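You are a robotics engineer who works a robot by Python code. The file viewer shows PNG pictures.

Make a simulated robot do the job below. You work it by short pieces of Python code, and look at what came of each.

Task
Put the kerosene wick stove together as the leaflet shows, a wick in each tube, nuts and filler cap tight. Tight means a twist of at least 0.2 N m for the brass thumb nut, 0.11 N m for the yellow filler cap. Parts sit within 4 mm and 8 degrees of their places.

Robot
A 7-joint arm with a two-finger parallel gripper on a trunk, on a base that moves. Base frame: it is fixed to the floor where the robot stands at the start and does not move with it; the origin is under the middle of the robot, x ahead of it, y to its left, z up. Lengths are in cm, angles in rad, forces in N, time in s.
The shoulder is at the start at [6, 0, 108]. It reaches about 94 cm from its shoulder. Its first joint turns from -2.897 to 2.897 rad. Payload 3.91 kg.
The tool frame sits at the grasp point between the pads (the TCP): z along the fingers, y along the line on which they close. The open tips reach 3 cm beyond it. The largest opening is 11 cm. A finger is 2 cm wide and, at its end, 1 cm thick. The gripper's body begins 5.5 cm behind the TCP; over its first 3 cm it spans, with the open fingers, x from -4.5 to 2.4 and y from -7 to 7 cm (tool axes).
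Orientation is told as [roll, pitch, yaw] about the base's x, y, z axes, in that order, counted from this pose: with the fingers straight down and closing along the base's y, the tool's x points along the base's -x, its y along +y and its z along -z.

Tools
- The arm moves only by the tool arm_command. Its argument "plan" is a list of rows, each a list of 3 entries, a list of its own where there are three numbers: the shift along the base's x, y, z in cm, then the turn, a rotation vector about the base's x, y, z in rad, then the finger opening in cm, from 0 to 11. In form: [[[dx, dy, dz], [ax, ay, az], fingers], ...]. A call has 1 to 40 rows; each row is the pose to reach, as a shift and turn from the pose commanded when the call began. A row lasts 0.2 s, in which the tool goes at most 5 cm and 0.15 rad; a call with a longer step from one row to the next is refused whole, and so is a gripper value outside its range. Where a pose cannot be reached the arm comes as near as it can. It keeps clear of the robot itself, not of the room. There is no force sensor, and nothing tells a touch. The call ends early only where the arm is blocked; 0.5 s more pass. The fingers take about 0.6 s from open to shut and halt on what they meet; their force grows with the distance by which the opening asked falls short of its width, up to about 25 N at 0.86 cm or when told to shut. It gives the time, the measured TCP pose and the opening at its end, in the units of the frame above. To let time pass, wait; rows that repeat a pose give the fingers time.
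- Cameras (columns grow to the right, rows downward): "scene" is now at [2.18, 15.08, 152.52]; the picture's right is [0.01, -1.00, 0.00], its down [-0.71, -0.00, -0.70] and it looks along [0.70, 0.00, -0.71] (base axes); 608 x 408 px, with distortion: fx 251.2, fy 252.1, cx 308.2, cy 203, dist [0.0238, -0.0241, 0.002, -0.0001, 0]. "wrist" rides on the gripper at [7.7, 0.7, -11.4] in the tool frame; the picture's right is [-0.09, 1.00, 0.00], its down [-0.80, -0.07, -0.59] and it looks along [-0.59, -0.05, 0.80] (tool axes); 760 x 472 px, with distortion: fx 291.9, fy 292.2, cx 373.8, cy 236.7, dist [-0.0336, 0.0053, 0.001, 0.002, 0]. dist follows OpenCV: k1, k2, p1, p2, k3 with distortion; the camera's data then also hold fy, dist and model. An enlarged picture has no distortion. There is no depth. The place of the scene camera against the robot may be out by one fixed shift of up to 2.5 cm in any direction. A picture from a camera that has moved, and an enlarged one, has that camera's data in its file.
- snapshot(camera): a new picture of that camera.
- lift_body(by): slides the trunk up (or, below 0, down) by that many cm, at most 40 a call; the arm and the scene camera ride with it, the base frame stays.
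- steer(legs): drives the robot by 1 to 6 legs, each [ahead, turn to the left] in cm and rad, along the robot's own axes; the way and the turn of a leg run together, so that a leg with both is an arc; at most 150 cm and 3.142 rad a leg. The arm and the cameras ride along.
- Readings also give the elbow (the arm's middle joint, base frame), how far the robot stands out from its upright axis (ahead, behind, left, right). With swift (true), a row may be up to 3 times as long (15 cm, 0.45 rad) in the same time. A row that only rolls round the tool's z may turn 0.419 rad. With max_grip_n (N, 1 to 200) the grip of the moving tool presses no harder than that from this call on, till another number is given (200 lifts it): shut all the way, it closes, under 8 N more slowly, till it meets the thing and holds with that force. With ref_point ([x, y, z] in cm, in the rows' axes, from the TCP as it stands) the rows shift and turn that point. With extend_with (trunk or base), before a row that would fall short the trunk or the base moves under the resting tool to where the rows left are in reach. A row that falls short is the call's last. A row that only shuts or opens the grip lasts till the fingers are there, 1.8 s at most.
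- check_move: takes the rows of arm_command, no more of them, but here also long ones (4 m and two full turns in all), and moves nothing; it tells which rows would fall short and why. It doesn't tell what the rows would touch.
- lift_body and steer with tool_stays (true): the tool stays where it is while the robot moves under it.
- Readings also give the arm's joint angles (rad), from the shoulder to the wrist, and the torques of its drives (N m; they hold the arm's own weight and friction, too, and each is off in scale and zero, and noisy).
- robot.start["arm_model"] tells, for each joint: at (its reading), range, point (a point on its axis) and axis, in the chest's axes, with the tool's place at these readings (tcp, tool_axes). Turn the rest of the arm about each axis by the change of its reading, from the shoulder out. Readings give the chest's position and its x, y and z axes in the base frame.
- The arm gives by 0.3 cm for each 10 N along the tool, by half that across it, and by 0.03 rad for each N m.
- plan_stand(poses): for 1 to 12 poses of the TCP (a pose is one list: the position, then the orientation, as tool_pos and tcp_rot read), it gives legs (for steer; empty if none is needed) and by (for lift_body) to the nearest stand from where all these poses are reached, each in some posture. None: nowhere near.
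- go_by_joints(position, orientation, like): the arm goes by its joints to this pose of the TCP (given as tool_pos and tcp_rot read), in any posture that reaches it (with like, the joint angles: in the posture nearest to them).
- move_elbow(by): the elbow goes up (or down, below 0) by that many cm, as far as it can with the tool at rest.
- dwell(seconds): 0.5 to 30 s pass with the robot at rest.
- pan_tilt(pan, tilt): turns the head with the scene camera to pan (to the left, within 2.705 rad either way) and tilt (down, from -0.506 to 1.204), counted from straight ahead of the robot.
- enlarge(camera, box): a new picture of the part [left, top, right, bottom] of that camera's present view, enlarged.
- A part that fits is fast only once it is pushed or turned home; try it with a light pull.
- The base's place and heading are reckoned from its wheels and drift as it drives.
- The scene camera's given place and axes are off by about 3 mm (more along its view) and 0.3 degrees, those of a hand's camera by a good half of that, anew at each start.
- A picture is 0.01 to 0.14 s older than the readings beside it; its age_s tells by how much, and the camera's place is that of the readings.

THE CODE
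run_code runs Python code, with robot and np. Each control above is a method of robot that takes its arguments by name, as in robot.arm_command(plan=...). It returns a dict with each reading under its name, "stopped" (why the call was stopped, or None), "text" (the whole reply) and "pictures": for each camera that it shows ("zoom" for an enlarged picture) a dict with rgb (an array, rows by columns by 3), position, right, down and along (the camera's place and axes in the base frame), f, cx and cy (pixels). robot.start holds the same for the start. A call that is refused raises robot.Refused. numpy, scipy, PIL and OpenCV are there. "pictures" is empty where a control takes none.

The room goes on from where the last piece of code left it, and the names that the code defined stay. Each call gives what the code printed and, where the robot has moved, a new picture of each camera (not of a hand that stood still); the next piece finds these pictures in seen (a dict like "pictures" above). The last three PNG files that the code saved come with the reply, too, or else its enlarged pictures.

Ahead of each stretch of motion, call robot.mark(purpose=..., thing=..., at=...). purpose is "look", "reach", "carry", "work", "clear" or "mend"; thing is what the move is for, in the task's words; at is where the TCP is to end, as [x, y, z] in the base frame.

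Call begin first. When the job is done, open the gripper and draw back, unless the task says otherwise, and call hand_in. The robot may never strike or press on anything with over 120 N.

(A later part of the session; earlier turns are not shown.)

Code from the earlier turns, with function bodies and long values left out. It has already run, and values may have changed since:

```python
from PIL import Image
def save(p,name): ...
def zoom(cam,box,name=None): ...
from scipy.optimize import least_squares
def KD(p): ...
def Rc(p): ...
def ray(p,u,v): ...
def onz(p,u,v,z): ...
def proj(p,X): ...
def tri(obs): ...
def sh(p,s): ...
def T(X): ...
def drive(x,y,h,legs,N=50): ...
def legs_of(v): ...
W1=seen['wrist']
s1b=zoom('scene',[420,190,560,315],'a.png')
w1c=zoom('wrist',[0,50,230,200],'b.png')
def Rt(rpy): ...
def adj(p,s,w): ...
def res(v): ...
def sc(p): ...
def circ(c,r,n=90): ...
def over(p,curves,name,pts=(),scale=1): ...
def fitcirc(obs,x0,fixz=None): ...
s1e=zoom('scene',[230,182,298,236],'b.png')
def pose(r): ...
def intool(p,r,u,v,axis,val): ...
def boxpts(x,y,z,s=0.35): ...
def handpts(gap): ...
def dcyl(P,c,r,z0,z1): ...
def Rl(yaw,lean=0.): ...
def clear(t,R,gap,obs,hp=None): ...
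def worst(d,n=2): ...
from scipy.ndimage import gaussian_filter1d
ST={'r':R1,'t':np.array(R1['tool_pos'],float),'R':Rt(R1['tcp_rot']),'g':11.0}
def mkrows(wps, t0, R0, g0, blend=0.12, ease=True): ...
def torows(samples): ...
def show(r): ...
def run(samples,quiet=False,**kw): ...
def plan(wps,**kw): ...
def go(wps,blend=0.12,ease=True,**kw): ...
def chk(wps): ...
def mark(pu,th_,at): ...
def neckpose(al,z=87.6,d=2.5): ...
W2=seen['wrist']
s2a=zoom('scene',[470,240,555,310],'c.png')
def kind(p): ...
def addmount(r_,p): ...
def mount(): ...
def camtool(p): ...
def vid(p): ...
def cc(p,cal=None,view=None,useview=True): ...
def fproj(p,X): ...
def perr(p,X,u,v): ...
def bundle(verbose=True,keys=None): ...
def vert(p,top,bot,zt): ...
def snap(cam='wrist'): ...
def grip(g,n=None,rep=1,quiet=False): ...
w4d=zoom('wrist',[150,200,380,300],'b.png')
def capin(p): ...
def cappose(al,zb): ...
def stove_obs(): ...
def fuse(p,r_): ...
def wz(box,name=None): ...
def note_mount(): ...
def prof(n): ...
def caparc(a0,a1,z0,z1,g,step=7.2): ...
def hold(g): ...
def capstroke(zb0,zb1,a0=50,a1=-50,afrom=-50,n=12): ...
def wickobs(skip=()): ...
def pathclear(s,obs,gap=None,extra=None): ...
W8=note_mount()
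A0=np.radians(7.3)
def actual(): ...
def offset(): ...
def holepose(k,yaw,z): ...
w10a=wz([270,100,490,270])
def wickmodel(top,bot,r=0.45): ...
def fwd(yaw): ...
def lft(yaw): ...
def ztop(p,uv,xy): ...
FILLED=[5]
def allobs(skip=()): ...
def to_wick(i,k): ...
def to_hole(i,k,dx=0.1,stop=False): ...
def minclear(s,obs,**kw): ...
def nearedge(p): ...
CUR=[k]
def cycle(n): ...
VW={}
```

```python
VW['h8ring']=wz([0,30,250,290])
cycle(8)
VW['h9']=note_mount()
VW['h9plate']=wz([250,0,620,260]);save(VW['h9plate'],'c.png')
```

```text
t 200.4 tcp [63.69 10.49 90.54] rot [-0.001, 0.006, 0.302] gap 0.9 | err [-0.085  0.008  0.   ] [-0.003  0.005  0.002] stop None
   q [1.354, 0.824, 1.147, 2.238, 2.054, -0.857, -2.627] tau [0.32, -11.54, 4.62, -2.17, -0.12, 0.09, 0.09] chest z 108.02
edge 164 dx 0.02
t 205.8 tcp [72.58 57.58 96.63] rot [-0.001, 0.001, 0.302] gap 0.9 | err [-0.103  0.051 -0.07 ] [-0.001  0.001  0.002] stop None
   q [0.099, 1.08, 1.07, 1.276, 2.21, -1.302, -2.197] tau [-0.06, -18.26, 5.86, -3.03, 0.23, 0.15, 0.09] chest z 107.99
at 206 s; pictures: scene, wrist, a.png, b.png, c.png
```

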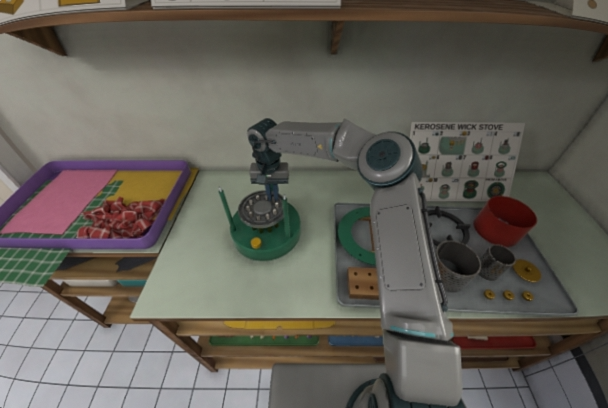

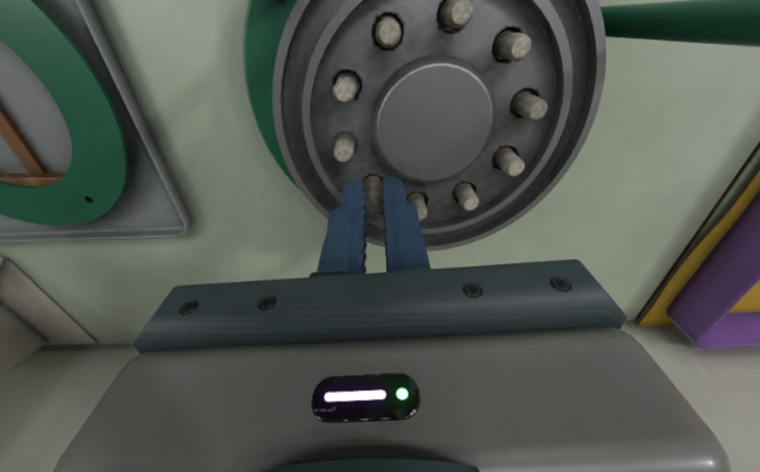

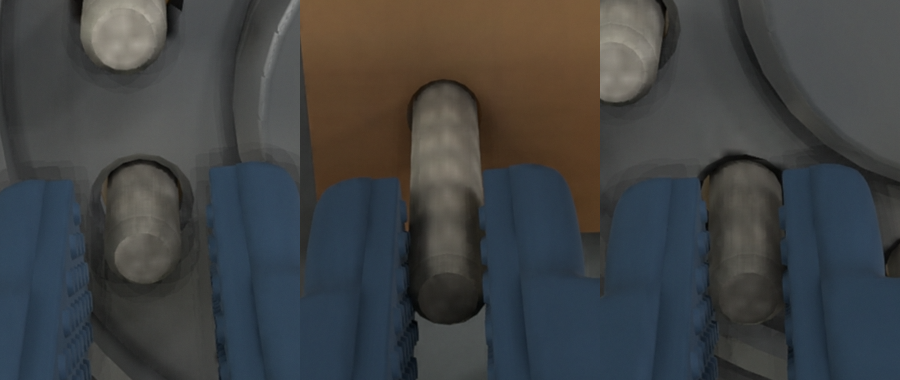

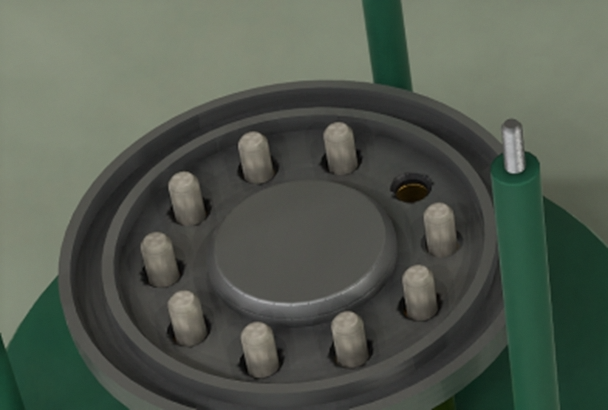

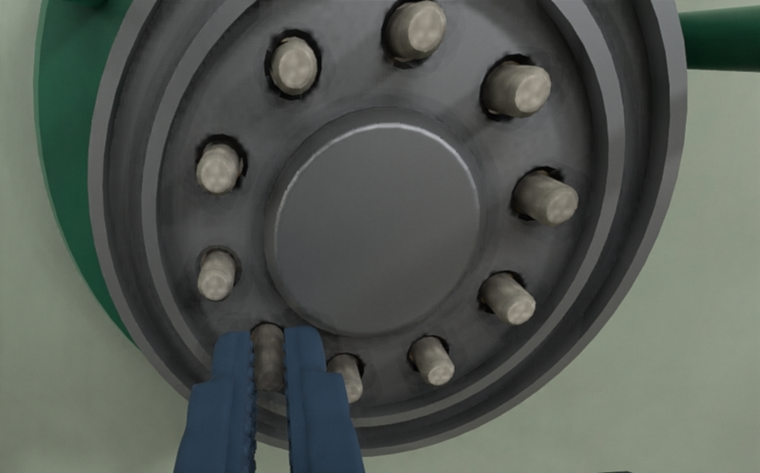

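```python
smW=[(121,313),(135,286),(170,281),(220,296),(270,332),(300,375),(304,408),(285,425),(255,426),(200,410),(150,372),(128,340)]
smS=[(159,56),(170,32),(200,25),(240,33),(285,62),(313,98),(319,122),(305,144),(275,150),(230,139),(185,108),(165,80)]
bgW=[(313,230),(325,188),(355,164),(395,157),(450,165),(520,200),(580,262),(610,330),(607,385),(580,416),(535,426),(470,412),(390,365),(335,297)]
bgS=[(125,200),(135,176),(165,166),(205,174),(245,201),(268,235),(269,262),(250,279),(220,283),(175,270),(140,240)]
rdS=[(290,45),(302,25),(335,20),(390,33),(435,65),(455,98),(445,120),(415,126),(360,113),(310,80)]
o1=fitcirc([(cc(w1c),smW),(cc(s2a),smS)],[75,-12,3.4,91]);print('small',o1)
o2=fitcirc([(cc(w1c),bgW),(cc(s1b),bgS)],[68,0,5.8,91]);print('big',o2)
for zz in (89,90,91): print('red',zz,fitcirc([(cc(s1b),rdS)],[92,-18,7,90],zz))
a,b=o1[0],o2[0]
cs=[circ([a[0],a[1],a[3]],a[2]),circ([a[0],a[1],80.9],a[2]),circ([b[0],b[1],b[3]],b[2]),circ([b[0],b[1],80.9],b[2])]
over(cc(s1b),cs,'a.png',scale=1.5);over(cc(w1c),cs,'b.png',scale=1.2)
Image.fromarray(W1['rgb'][150:310,0:240].astype(np.uint8)).resize((960,640),Image.BICUBIC).save('c.png')
```

```text
small (array([ 74.712, -12.642,   3.561,  89.23 ]), np.float64(0.18675332894855146))
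big (array([69.512, -0.094,  5.915, 89.64 ]), np.float64(0.1594182341614223))
red 89 (array([ 95.015, -19.782,   7.406,  90.   ]), np.float64(0.25542041839880536))
red 90 (array([ 93.83 , -19.003,   7.289,  90.   ]), np.float64(0.2514009732628111))
red 91 (array([ 92.645, -18.225,   7.172,  90.   ]), np.float64(0.24735059238632573))
at 206 s; pictures: a.png, b.png, c.png
```

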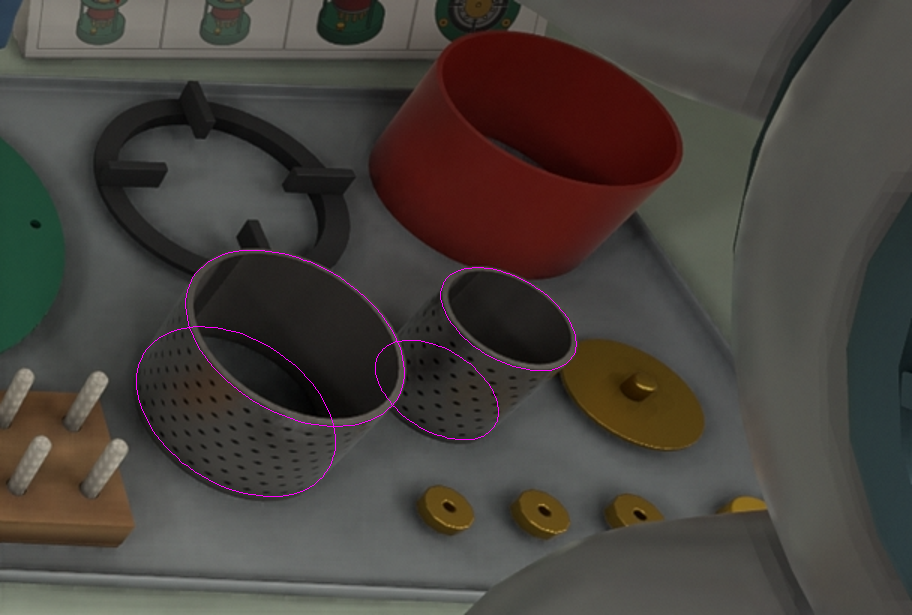

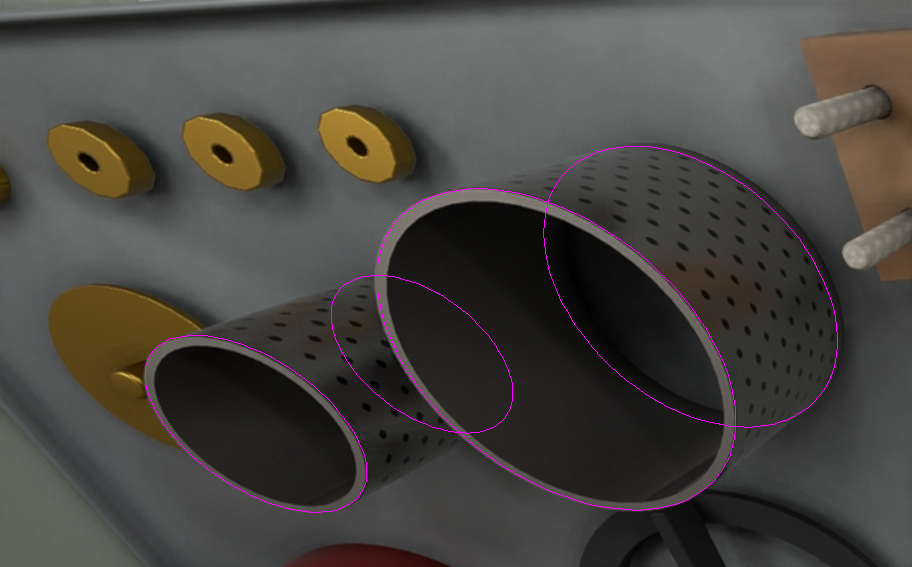

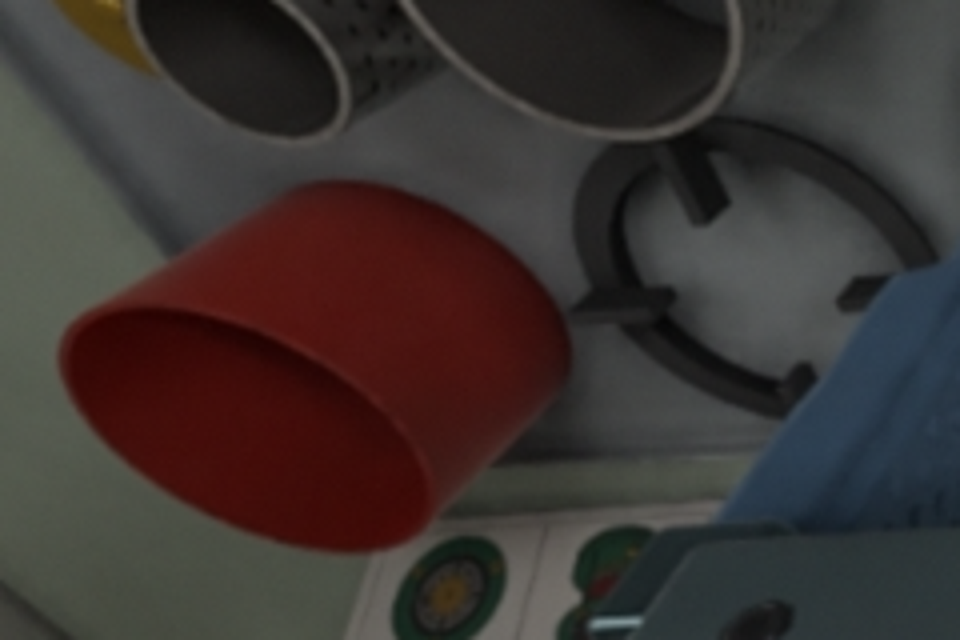

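```python
from scipy.ndimage import map_coordinates, gaussian_filter
def circ3(v,a):
    # v: cx,cy,z,R[,slope x,slope y]
    dx,dy=v[3]*np.cos(a),v[3]*np.sin(a);sx,sy=(v[4],v[5]) if len(v)>4 else (0,0)
    return np.c_[v[0]+dx,v[1]+dy,v[2]+sx*dx+sy*dy]
def edges(p,v,a0=0,a1=360,w=4,n=60,sign=0,thr=1.2,ch=None):
    a=np.radians(np.linspace(a0,a1,n));uv=proj(p,circ3(v,a));uv2=proj(p,circ3(v,a+1e-3))
    v2=list(v);v2[3]+=0.01;out=proj(p,circ3(v2,a))-uv
    tg=uv2-uv;tg/=np.linalg.norm(tg,axis=1)[:,None];nr=np.c_[tg[:,1],-tg[:,0]];nr*=np.sign((nr*out).sum(1))[:,None]
    im=gaussian_filter(p['rgb'].astype(float),(0.8,0.8,0));s=np.arange(-w,w+.01,.25);res=[]
    for q,nn,tt in zip(uv,nr,tg):
        if not(w+3<q[0]<im.shape[1]-w-3 and w+3<q[1]<im.shape[0]-w-3): continue
        P=q+s[:,None,None]*nn+np.array([-1.5,0,1.5])[None,:,None]*tt
        pr_=np.stack([map_coordinates(im[...,c],[P[...,1],P[...,0]],order=1).mean(1) for c in range(3)],1)
        g=np.gradient(pr_,.25,axis=0)
        m=g@np.array(ch) if ch is not None else (np.linalg.norm(g,axis=1)/1.73 if sign==0 else sign*g.mean(1))
        m=gaussian_filter1d(m,2);j=int(np.argmax(m))
        if m[j]>thr and 0<j<len(s)-1: res.append(q+s[j]*nn)
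    return np.array(res).reshape(-1,2)
def cres(p,E,v):
    # pixel distance of edge points from the projected circle
    if len(E)==0: return np.zeros(0)
    uv=proj(p,circ3(v,np.linspace(0,2*np.pi,721)));j=np.argmin(((E[:,None]-uv[None,:-1])**2).sum(2),1)
    tg=uv[j+1]-uv[j];tg/=np.linalg.norm(tg,axis=1)[:,None];d=E-uv[j];return d[:,0]*tg[:,1]-d[:,1]*tg[:,0]
def cfit(items,x0,prior=None,ws=(6,3,2),show_=None):
    # items: (picture, function x->circle, kwargs of edges)
    x=np.array(x0,float)
    for w in ws:
        Es=[edges(p,f(x),w=w,**kw) for p,f,kw in items]
        def F(y):
            e=np.concatenate([cres(p,E,f(y))/.7 for (p,f,kw),E in zip(items,Es)])
            return e if prior is None else np.r_[e,prior(y)]
        o=least_squares(F,x,loss='cauchy',diff_step=1e-5,x_scale=0.1);x=o.x
    rs=[(len(E),round(float(np.median(abs(cres(p,E,f(x))))),2) if len(E) else None) for (p,f,kw),E in zip(items,Es)]
    if show_:
        ps=[]
        for p,_,_ in items:
            if not any(p is q for q in ps): ps.append(p)
        for p,name in zip(ps,show_):
            if name: over(p,[circ3(f(x),np.radians(np.linspace(kw.get('a0',0),kw.get('a1',360),80))) for q,f,kw in items if q is p],name,scale=1.3)
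    return x,rs
pA,pB,pC=cc(VW['h9plate']),cc(w10a),cc(s1e)
for nm,R0_,z0_ in [('outer lip in',7.42,93.25),('outer lip out',7.78,93.25),('inner lip in',6.03,93.25),('inner lip out',6.38,93.25)]:
    sg=1 if nm.endswith('in') else -1
    print(nm,cfit([(p,lambda x:x,dict(sign=sg)) for p in (pA,pB,pC)],[68.68,59.78,z0_,R0_],ws=(4,3,2)))
sm=cfit([(cc(w1c),lambda x:x,dict(sign=-1)),(cc(s2a),lambda x:x,dict(sign=0)),(cc(W2),lambda x:x,dict(sign=0))],[74.7,-12.64,89.25,3.53],ws=(4,2,2),show_=['a.png','b.png']);print('small',sm)
bg=cfit([(cc(w1c),lambda x:x,dict(sign=-1)),(cc(s1b),lambda x:x,dict(sign=-1)),(cc(W8),lambda x:x,dict(sign=-1))],[69.5,-0.1,89.64,5.9],ws=(4,2,2));print('big',bg)
red=[-.7,.7,.3]
rd=cfit([(cc(s1b),lambda x:x,dict(a0=-100,a1=70,ch=red)),(cc(W1),lambda x:x,dict(a0=-100,a1=70,ch=red)),(cc(s1b),lambda x:[x[0],x[1],80.85,x[3]],dict(a0=110,a1=200,ch=red)),(cc(W1),lambda x:[x[0],x[1],80.85,x[3]],dict(a0=90,a1=190,ch=red))],[93.8,-19,90,7.27],ws=(6,3,2),show_=['c.png']);print('red',rd)
```

```text
outer lip in (array([68.775, 59.76 , 93.121,  7.463]), [(16, 0.78), (50, 0.11), (34, 0.67)])
outer lip out (array([68.757, 59.756, 93.156,  7.842]), [(7, 0.53), (26, 0.12), (8, 0.41)])
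inner lip in (array([68.726, 59.755, 93.207,  6.039]), [(16, 0.88), (49, 0.17), (38, 0.8)])
inner lip out (array([68.736, 59.756, 93.192,  6.432]), [(18, 0.83), (47, 0.18), (37, 0.67)])
small (array([ 74.697, -12.593,  89.344,   3.545]), [(58, 0.26), (54, 0.25), (37, 0.55)])
big (array([69.473, -0.057, 89.825,  5.905]), [(60, 0.02), (56, 0.49), (47, 0.25)])
red (array([ 92.842, -18.391,  90.676,   7.273]), [(60, 0.24), (59, 1.0), (44, 0.05), (60, 0.22)])
at 206 s; pictures: a.png, b.png, c.png
```

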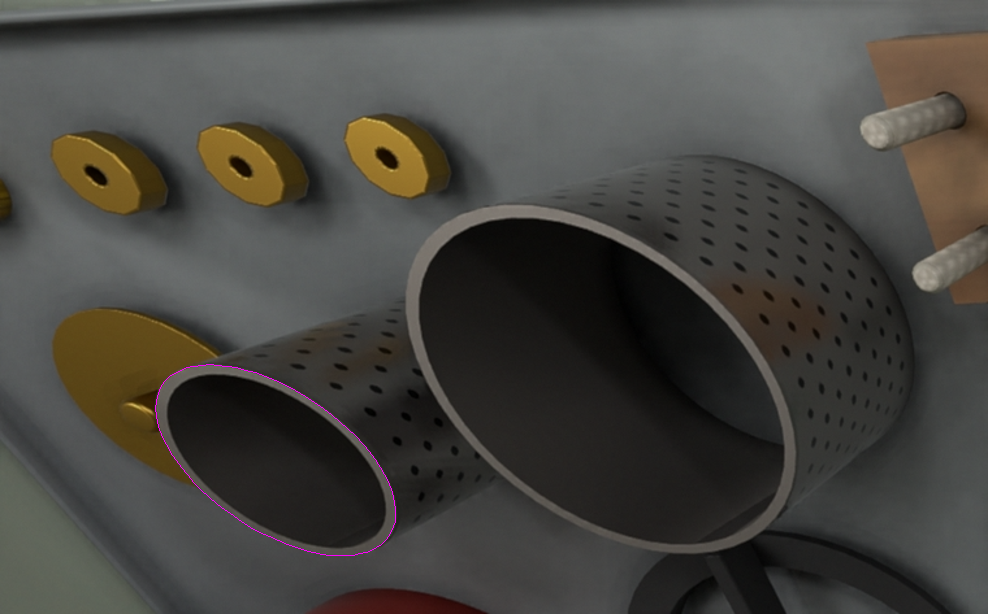

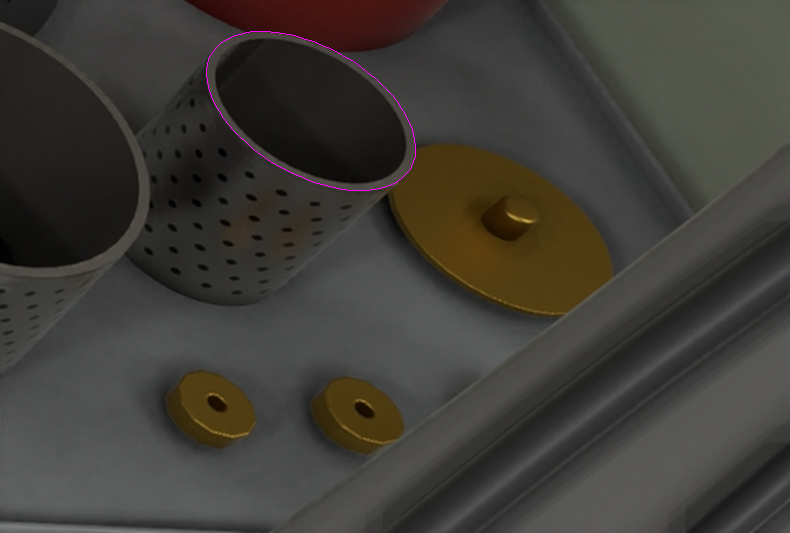

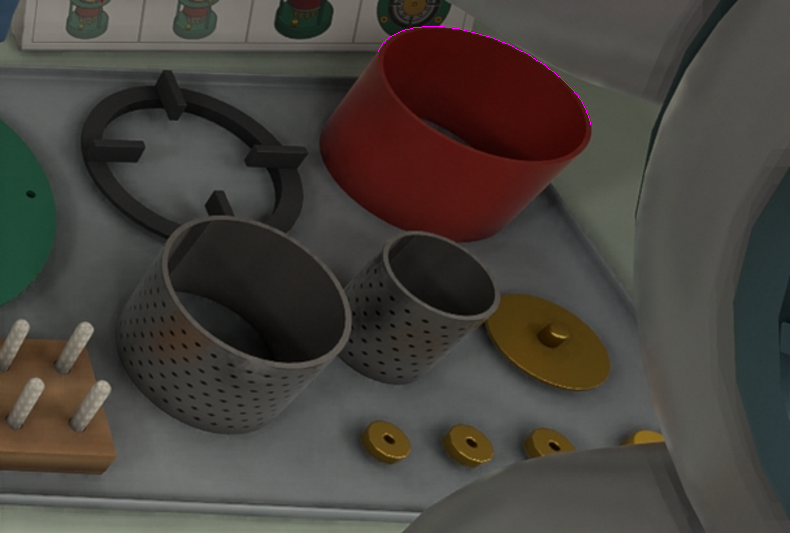

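```python
C=np.array([68.72,59.76])
SM=np.array([74.70,-12.60,89.35]);BG=np.array([69.47,-0.06,89.83]);RD=np.array([92.85,-18.4,90.7])
TRAY=[('cylB',BG[:2],5.9,81,89.9),('red',RD[:2],7.3,81,90.8)]
FILLED.append(CUR[0])
Rs_=Rl(-0.35);g=np.r_[SM[:2],89.9]-np.array([0.02,0,-0.06]);p0=ST['t']
wps=[(np.r_[p0[:2],101.3],None,1.6,2.6),([73,46,103.5],Rl(0.2),2.5),([74.7,-6,101],Rs_,9),(np.r_[g[:2],95.5],Rs_,9,3.0),(g,Rs_,9,1.9)]
s=mkrows(wps,p0,ST['R'],1.6,blend=0.14);print(len(s),minclear(s[2:],allobs()+[('sm',SM[:2],3.55,81,89.35)]));chk([(w[0],ST['R'] if w[1] is None else w[1]) for w in wps])
mark('clear','wick',np.r_[p0[:2],101.3]);run(hold(1.6),quiet=True)
mark('reach','inner perforated sleeve',g)
r=run(s)
W11=note_mount();w14=wz([250,80,500,300])
over(cc(w14),[circ(SM,3.55),circ(np.r_[SM[:2],80.85],3.55)],'a.png')
s13=zoom('scene',[236,182,290,224],'b.png')
```

```text
27 [('fing-sm', 0.94), ('fing-sm', 0.94), ('fing-sm', 0.94)]
every row is in reach
t 212.7 tcp [ 74.71 -12.55  89.82] rot [-0.002, 0.002, -0.35] gap 8.96 | err [ 0.03  0.05 -0.14] [-0.001  0.003  0.   ] stop None
   q [1.412, 1.037, 0.965, 1.567, 2.194, -1.063, -2.688] tau [0.05, -16.79, 5.36, -3.24, -0.11, -0.03, 0.08] chest z 107.99
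at 213 s; pictures: scene, wrist, a.png, b.png
```

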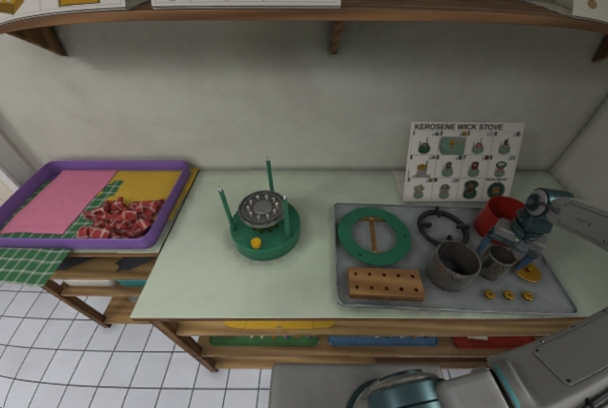

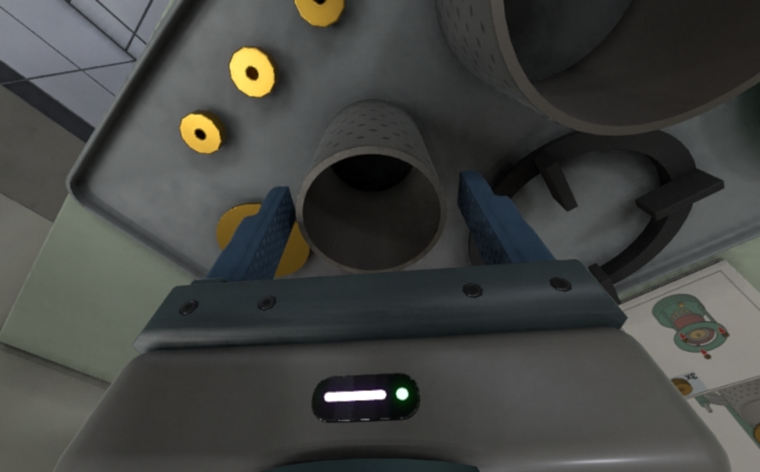

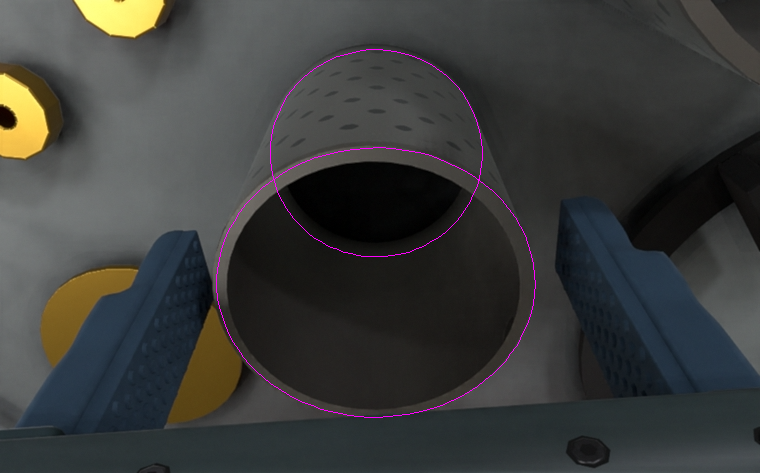

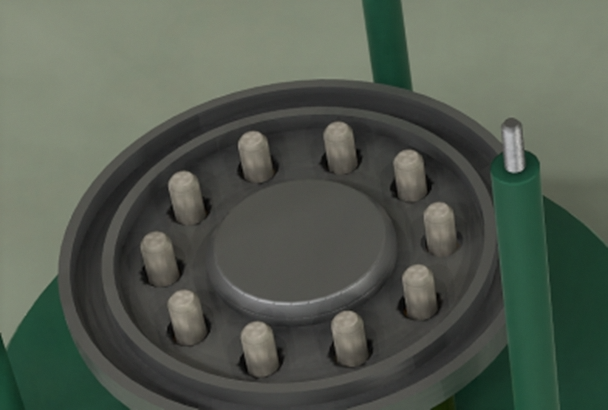

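```python
r=grip(0,15)
W12=note_mount();w15=wz([250,80,500,300]);VW['nutsA']=wz([165,0,365,165]);VW['trivA']=wz([460,110,740,310]);VW['bigA']=wz([420,0,760,160])
p=cc(w15);t,R=camtool(w15)
fit=cfit([(p,lambda x:x[:4],dict(sign=-1,a0=100,a1=220)),(p,lambda x:[x[0],x[1],x[2],x[4]],dict(sign=1))],[*SM,3.55,3.25],prior=lambda x:[(x[3]-r['finger_gap']/2-0.03)/0.01],ws=(6,3,2),show_=['a.png']);print(fit,t,R.T@(fit[0][:3]-t))
x=fit[0]
fb=cfit([(p,lambda y:[y[0],y[1],x[2]-8.5,x[3]],dict(sign=0,a0=100,a1=220,thr=.5))],x[:2],ws=(6,3,2),show_=['b.png']);print(fb,R.T@(np.r_[fb[0],x[2]-8.5]-t))
save(VW['trivA'],'c.png')
```

```text
t 213.6 tcp [ 74.83 -12.68  89.93] rot [-0.002, 0.002, -0.35] gap 7.02 | err [ 0.15 -0.08 -0.03] [-0.001  0.003  0.   ] stop None
   q [1.414, 1.037, 0.967, 1.566, 2.196, -1.065, -2.69] tau [0.66, -16.72, 5.45, -3.35, 0.02, -0.04, 0.01] chest z 107.99
(array([ 74.692, -12.588,  89.493,   3.54 ,   3.234]), [(55, 0.02), (58, 0.05)]) [ 74.799 -12.64   89.909] [0.117 0.013 0.416]
(array([ 74.674, -12.576]), [(60, 0.17)]) [0.121 0.034 8.916]
at 214 s; pictures: scene, wrist, a.png, b.png, c.png
```

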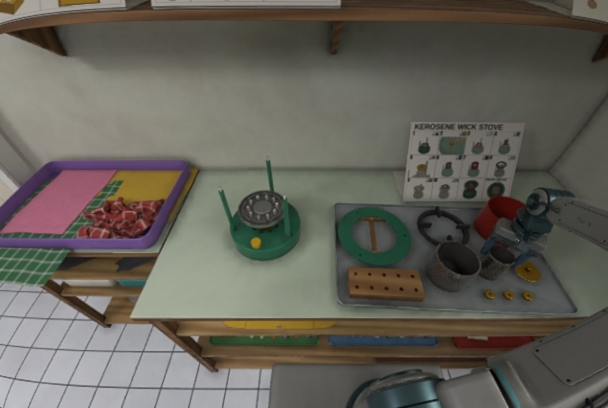

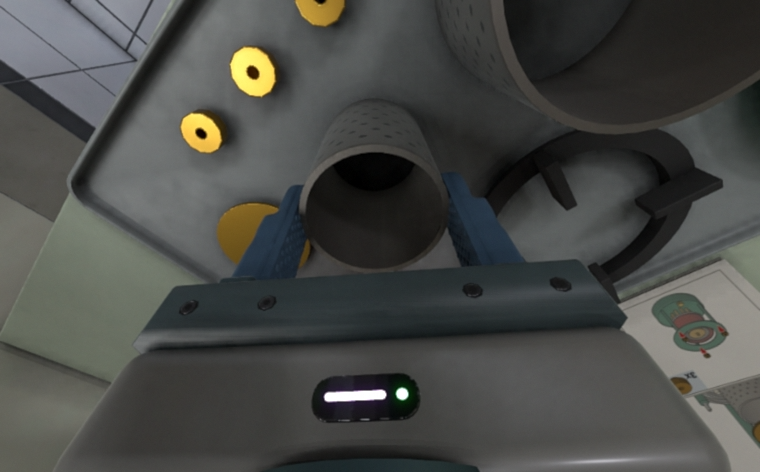

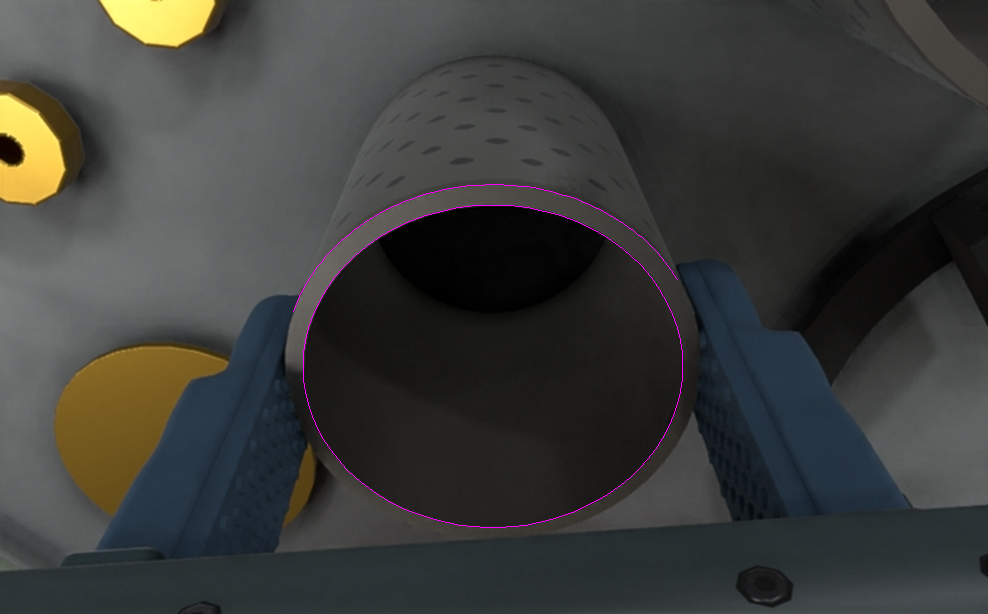

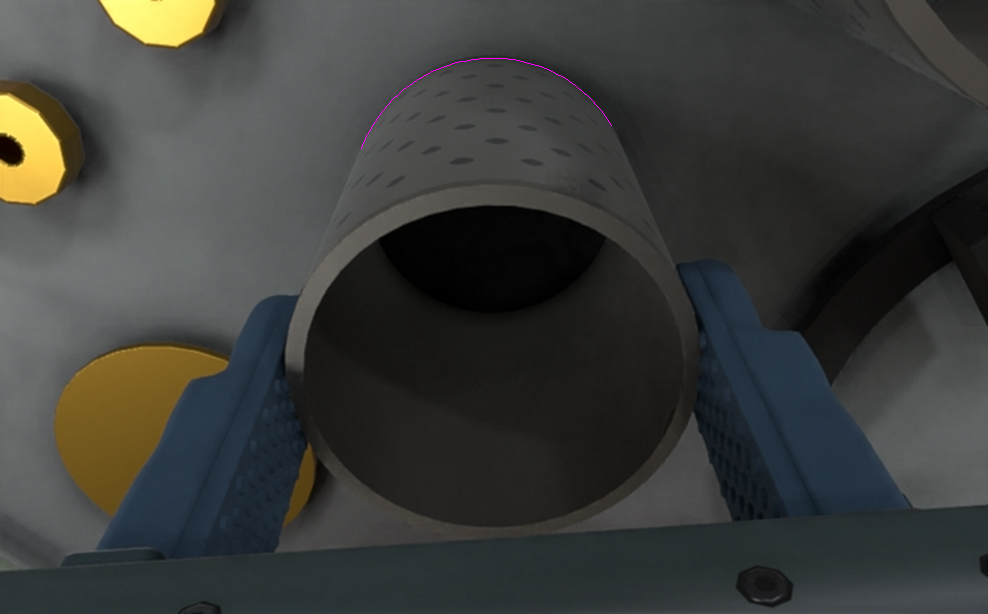

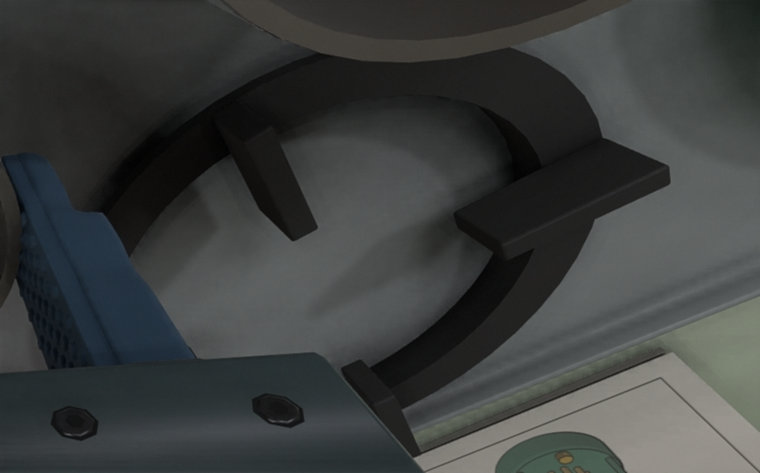

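```python
def cylpts(c,r_,z0,z1,n=48):
    a=np.linspace(0,2*np.pi,n,endpoint=False);return np.vstack([np.c_[c[0]+r_*np.cos(a),c[1]+r_*np.sin(a),np.full(n,zz)] for zz in np.linspace(z0,z1,8)])
held=cylpts([.12,.02],3.55,.4,9.0)
Rz=Rl(A0);offs=np.array([0.02,0.04,-0.04])
def tcp_for(center,inhand,R): return np.array(center,float)-R@np.array(inhand,float)
INH=[0.12,0.02,8.95]
p0=ST['t'];tt=tcp_for([*C,93.7],INH,Rz)-offs
wps=[(np.r_[p0[:2],99],None,0,2.8),([76,-6,104],Rl(-.3),0),([74.5,48,106],Rz,0),(tt+[0,0,3],Rz,0,3.0),(tt,Rz,0,1.2)]
s=plan(wps,blend=.16);print(len(s),minclear(s,[o for o in allobs() if o[0]!='plate'],gap=7.0,extra=held))
mark('carry','inner perforated sleeve',tt-[0,0,1.25])
r=run(s)
W13=note_mount();w16=wz([230,60,520,300]);p=cc(w16);t,R=camtool(w16)
def platefit(p,a0=90,a1=280,show_=None):
    return cfit([(p,lambda x:[x[0],x[1],93.2,rr],dict(sign=sg,a0=a0,a1=a1,thr=.6)) for rr,sg in []]+
      [(p,lambda x:[x[0],x[1],x[2],7.46],dict(sign=1,a0=a0,a1=a1,thr=.6)),(p,lambda x:[x[0],x[1],x[2],6.04],dict(sign=1,a0=a0,a1=a1,thr=.6)),(p,lambda x:[x[0],x[1],x[2],6.43],dict(sign=-1,a0=a0,a1=a1,thr=.6))],[*C,93.2],prior=lambda x:[(x[2]-93.2)/.08],ws=(6,3,2),show_=show_)
print('plate',platefit(p,show_=['a.png']))
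c0=t+R@[.12,.02,.416]
fit=cfit([(p,lambda x:[*x[:3],3.54],dict(sign=-1,a0=130,a1=250)),(p,lambda x:[*x[:3],3.234],dict(sign=1))],c0,ws=(6,3,2));print(fit,R.T@(fit[0]-t));x=fit[0]
fb=cfit([(p,lambda y:[y[0],y[1],x[2]-8.5,3.54],dict(sign=0,a0=130,a1=250,thr=.5))],x[:2],ws=(5,3,2),show_=['b.png']);print(fb,R.T@(np.r_[fb[0],x[2]-8.5]-t))
```

```text
30 [('held-in8', 0.55), ('held-in8', 0.55), ('held-in8', 0.56)]
t 220.1 tcp [ 68.74  59.75 102.59] rot [0.002, 0.003, 0.124] gap 6.97 | err [-0.082  0.035 -0.1  ] [ 0.002  0.003 -0.003] stop None
   q [0.056, 0.972, 1.091, 1.285, 2.302, -1.361, -1.983] tau [0.0, -17.25, 5.2, -3.97, -0.09, -0.03, 0.07] chest z 107.83
plate (array([68.683, 59.752, 93.148]), [(35, 0.5), (48, 0.02), (42, 0.25)])
(array([ 68.676,  59.756, 102.183]), [(5, 0.49), (53, 0.01)]) [0.113 0.01  0.418]
(array([68.588, 59.755]), [(53, 0.27)]) [ 0.165 -0.002  8.919]
at 220 s; pictures: scene, wrist, a.png, b.png
```

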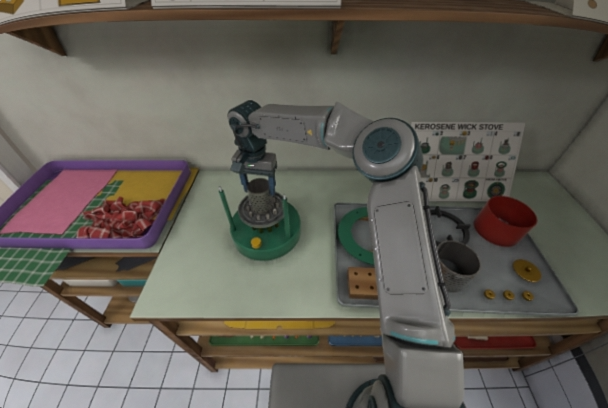

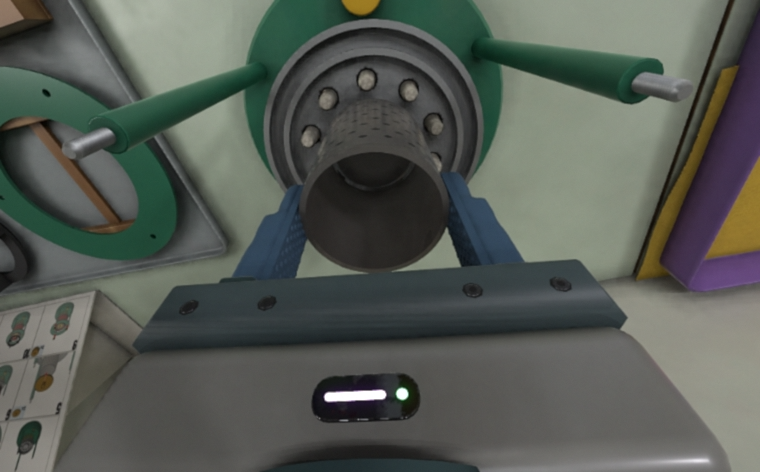

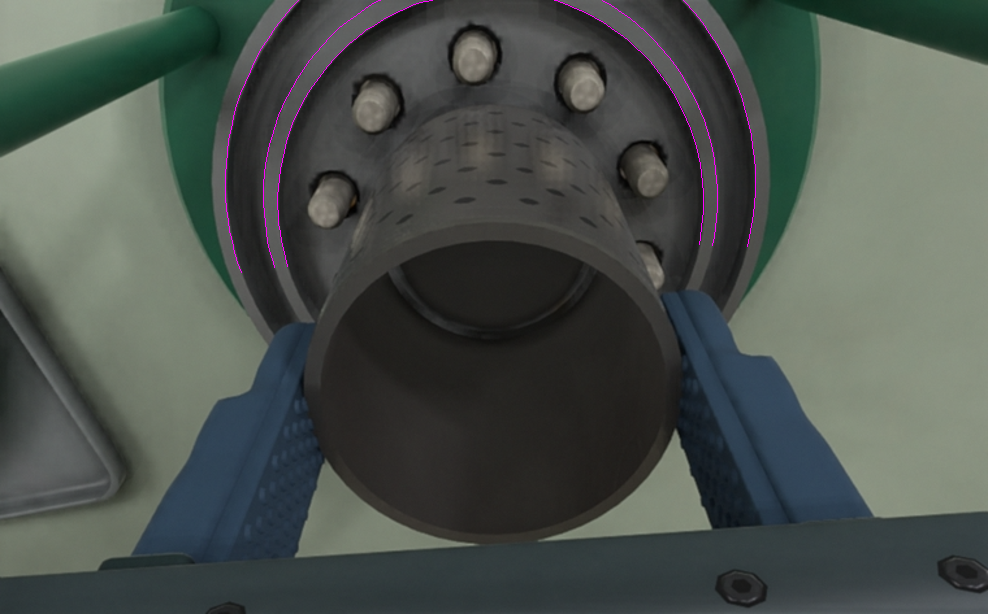

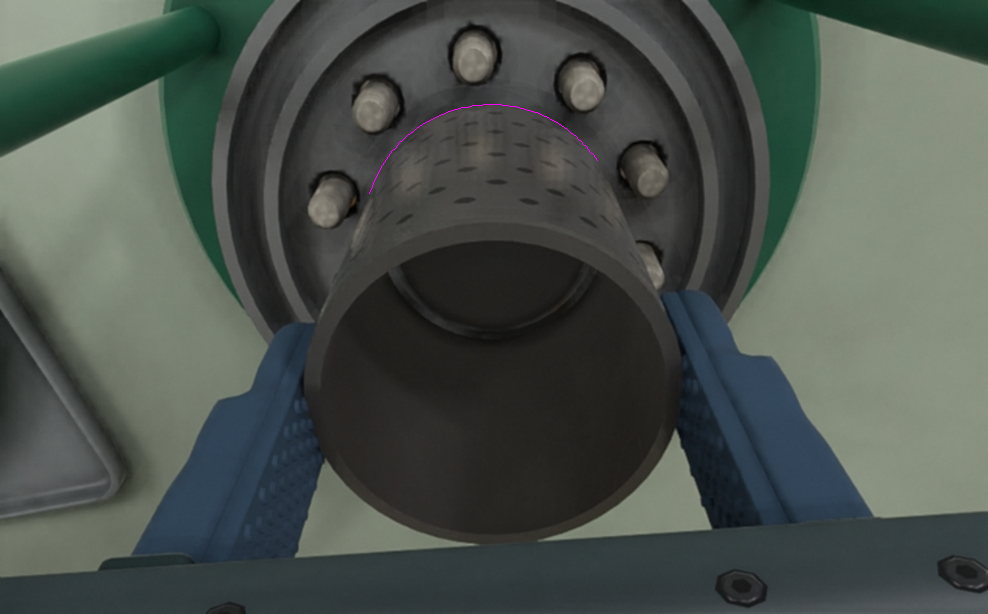

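```python
VW['postsA']=(wz([50,95,150,175]),wz([605,40,705,120]))
mark('work','inner perforated sleeve',ST['t']+[0.06,0,-1.3])
r=go([(ST['t']+[0.06,0,-0.3],None,0,0.6),(ST['t']+[0.06,0,-1.3],None,0,0.6)])
note_mount();w17=wz([230,60,520,300]);p=cc(w17);t,R=camtool(w17)
print('plate',platefit(p,show_=['a.png']))
fit=cfit([(p,lambda x:[*x[:3],3.234],dict(sign=1))],t+R@[.12,.02,.416],ws=(6,3,2));print(fit,R.T@(fit[0]-t))
s14=zoom('scene',[236,172,290,224],'b.png')
```

```text
t 221.3 tcp [ 68.96  59.73 101.82] rot [0.003, 0.001, 0.126] gap 6.97 | err [0.078 0.015 0.43 ] [ 0.003  0.001 -0.001] stop None
   q [0.052, 0.983, 1.084, 1.286, 2.29, -1.349, -1.983] tau [-1.4, -12.81, 3.76, -2.26, 0.12, 0.37, -0.06] chest z 107.96
plate (array([68.742, 59.741, 93.125]), [(34, 0.51), (46, 0.13), (41, 0.25)])
(array([ 68.876,  59.74 , 101.439]), [(53, 0.0)]) [0.111 0.01  0.402]
at 221 s; pictures: scene, wrist, a.png, b.png
```

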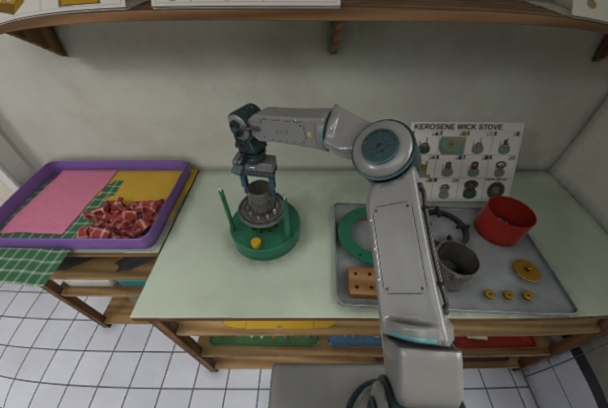

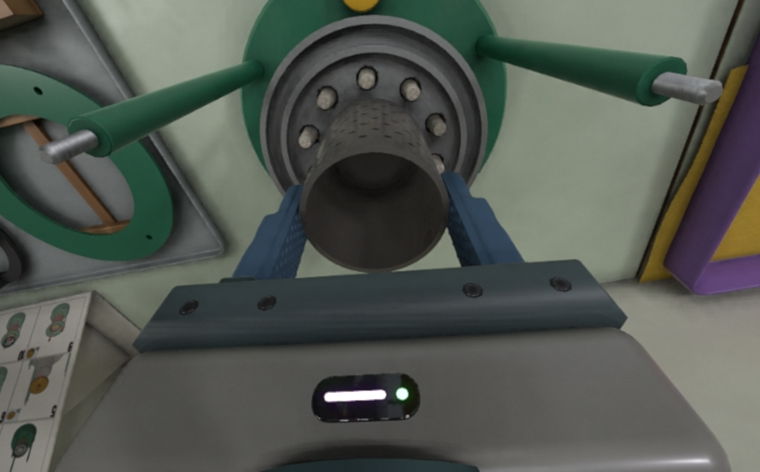

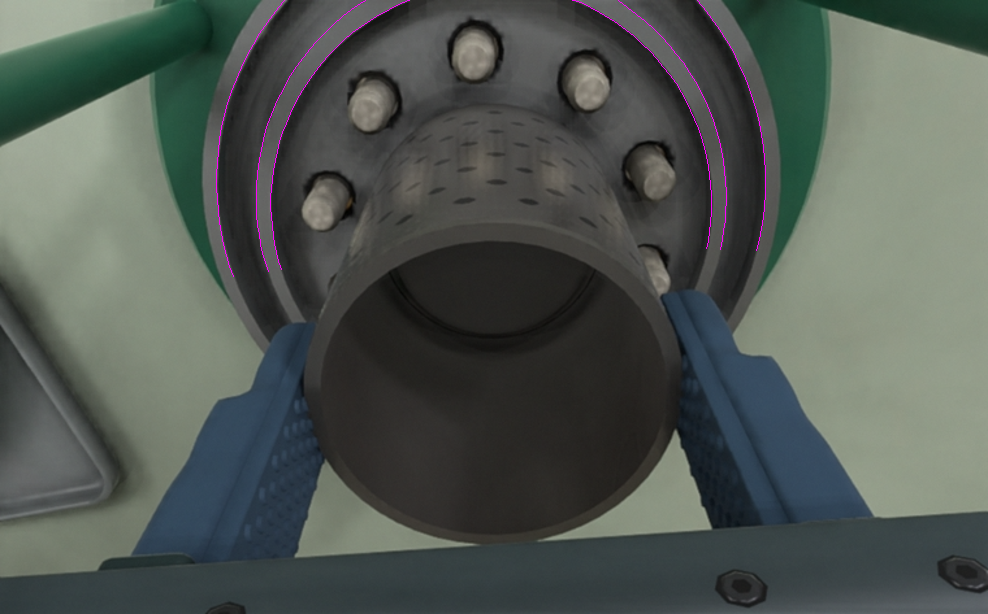

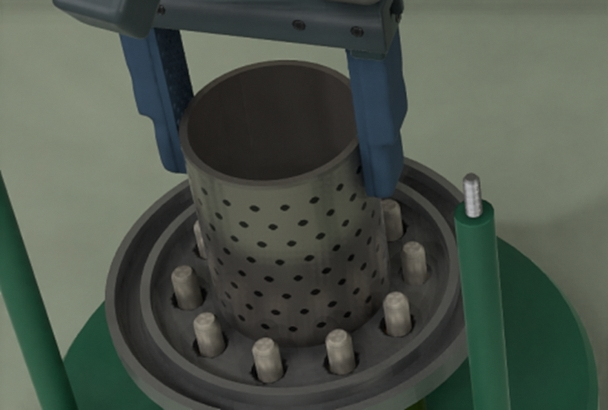

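```python
pA=cc(VW['h9plate']);print(platefit(pA,0,360))
Cx=platefit(pA,0,360)[0]
def radii(p,c,zz,pts): return np.round([np.linalg.norm(onz(p,u,v,zz)[:2]-c[:2]) for u,v in pts],2)
Image.fromarray(np.clip(VW['h9plate']['rgb'][90:350,240:510]*1.6,0,255).astype(np.uint8)).resize((810,780),Image.BICUBIC).save('a.png')
over(pA,[circ([*Cx[:2],Cx[2]],2.8),circ([*Cx[:2],Cx[2]-.75],3.15)],'b.png',scale=1.5)
pB=cc(w4d);over(pB,[circ([*C,93.2],2.8),circ([*C,92.9],3.1),circ([*C,92.45],3.1),circ([*C,93.2],6.04),circ([*C,93.2],7.85)],'c.png',scale=1.5)
```

```text
(array([68.631, 59.714, 93.204]), [(37, 0.53), (40, 0.23), (42, 0.22)])
at 221 s; pictures: a.png, b.png, c.png
```

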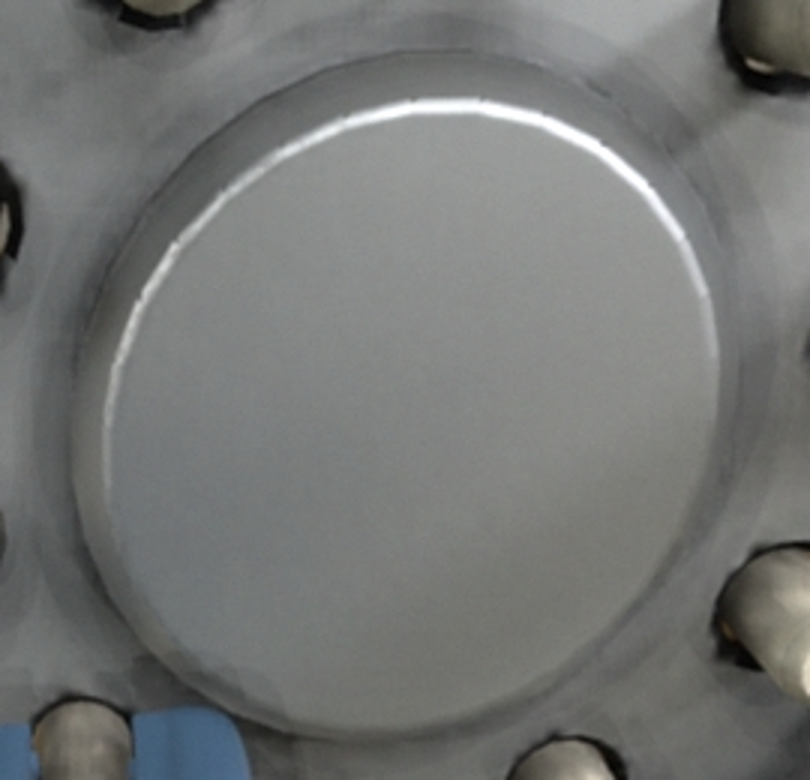

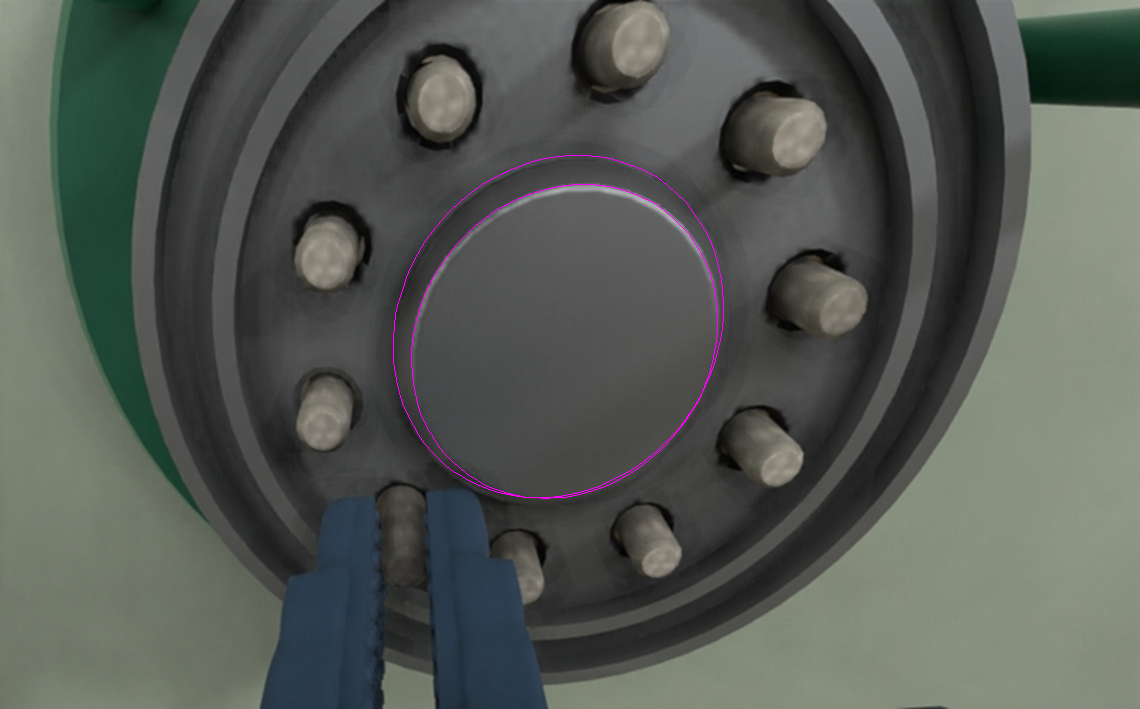

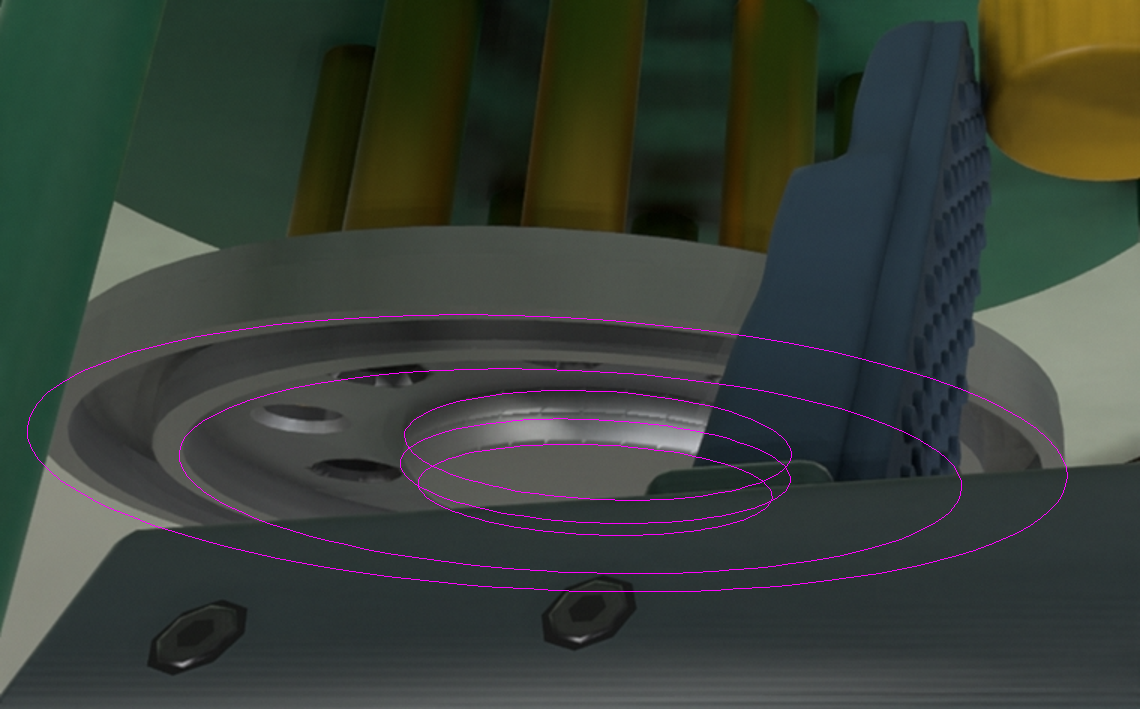

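```python
p0=ST['t'].copy();d=-0.14*fwd(A0)
r=run([(p0+d*.5+[0,0,.2],Rz,0),(p0+d+[0,0,.25],Rz,0),(p0+d+[0,0,.1],Rz,0),(p0+d+[0,0,-.05],Rz,0)])
note_mount();w17=wz([230,60,520,300]);p=cc(w17);t,R=camtool(w17)
print('plate',platefit(p,show_=['a.png']))
fit=cfit([(p,lambda x:[*x[:3],3.234],dict(sign=1))],t+R@[.12,.02,.416],ws=(6,3,2));print(fit,R.T@(fit[0]-t))
s14=zoom('scene',[236,172,290,224],'b.png')
```

```text
t 222.2 tcp [ 68.92  59.72 101.82] rot [0.002, -0.002, 0.129] gap 6.97 | err [0.177 0.022 0.48 ] [ 0.002 -0.002  0.002] stop None
   q [0.056, 0.979, 1.086, 1.297, 2.286, -1.344, -1.977] tau [-1.86, -12.0, 3.47, -1.46, 0.66, 0.12, 0.07] chest z 107.96
plate (array([68.732, 59.714, 93.164]), [(35, 0.51), (48, 0.13), (41, 0.26)])
(array([ 68.79 ,  59.717, 101.468]), [(53, 0.01)]) [0.101 0.013 0.396]
at 222 s; pictures: scene, wrist, a.png, b.png
```

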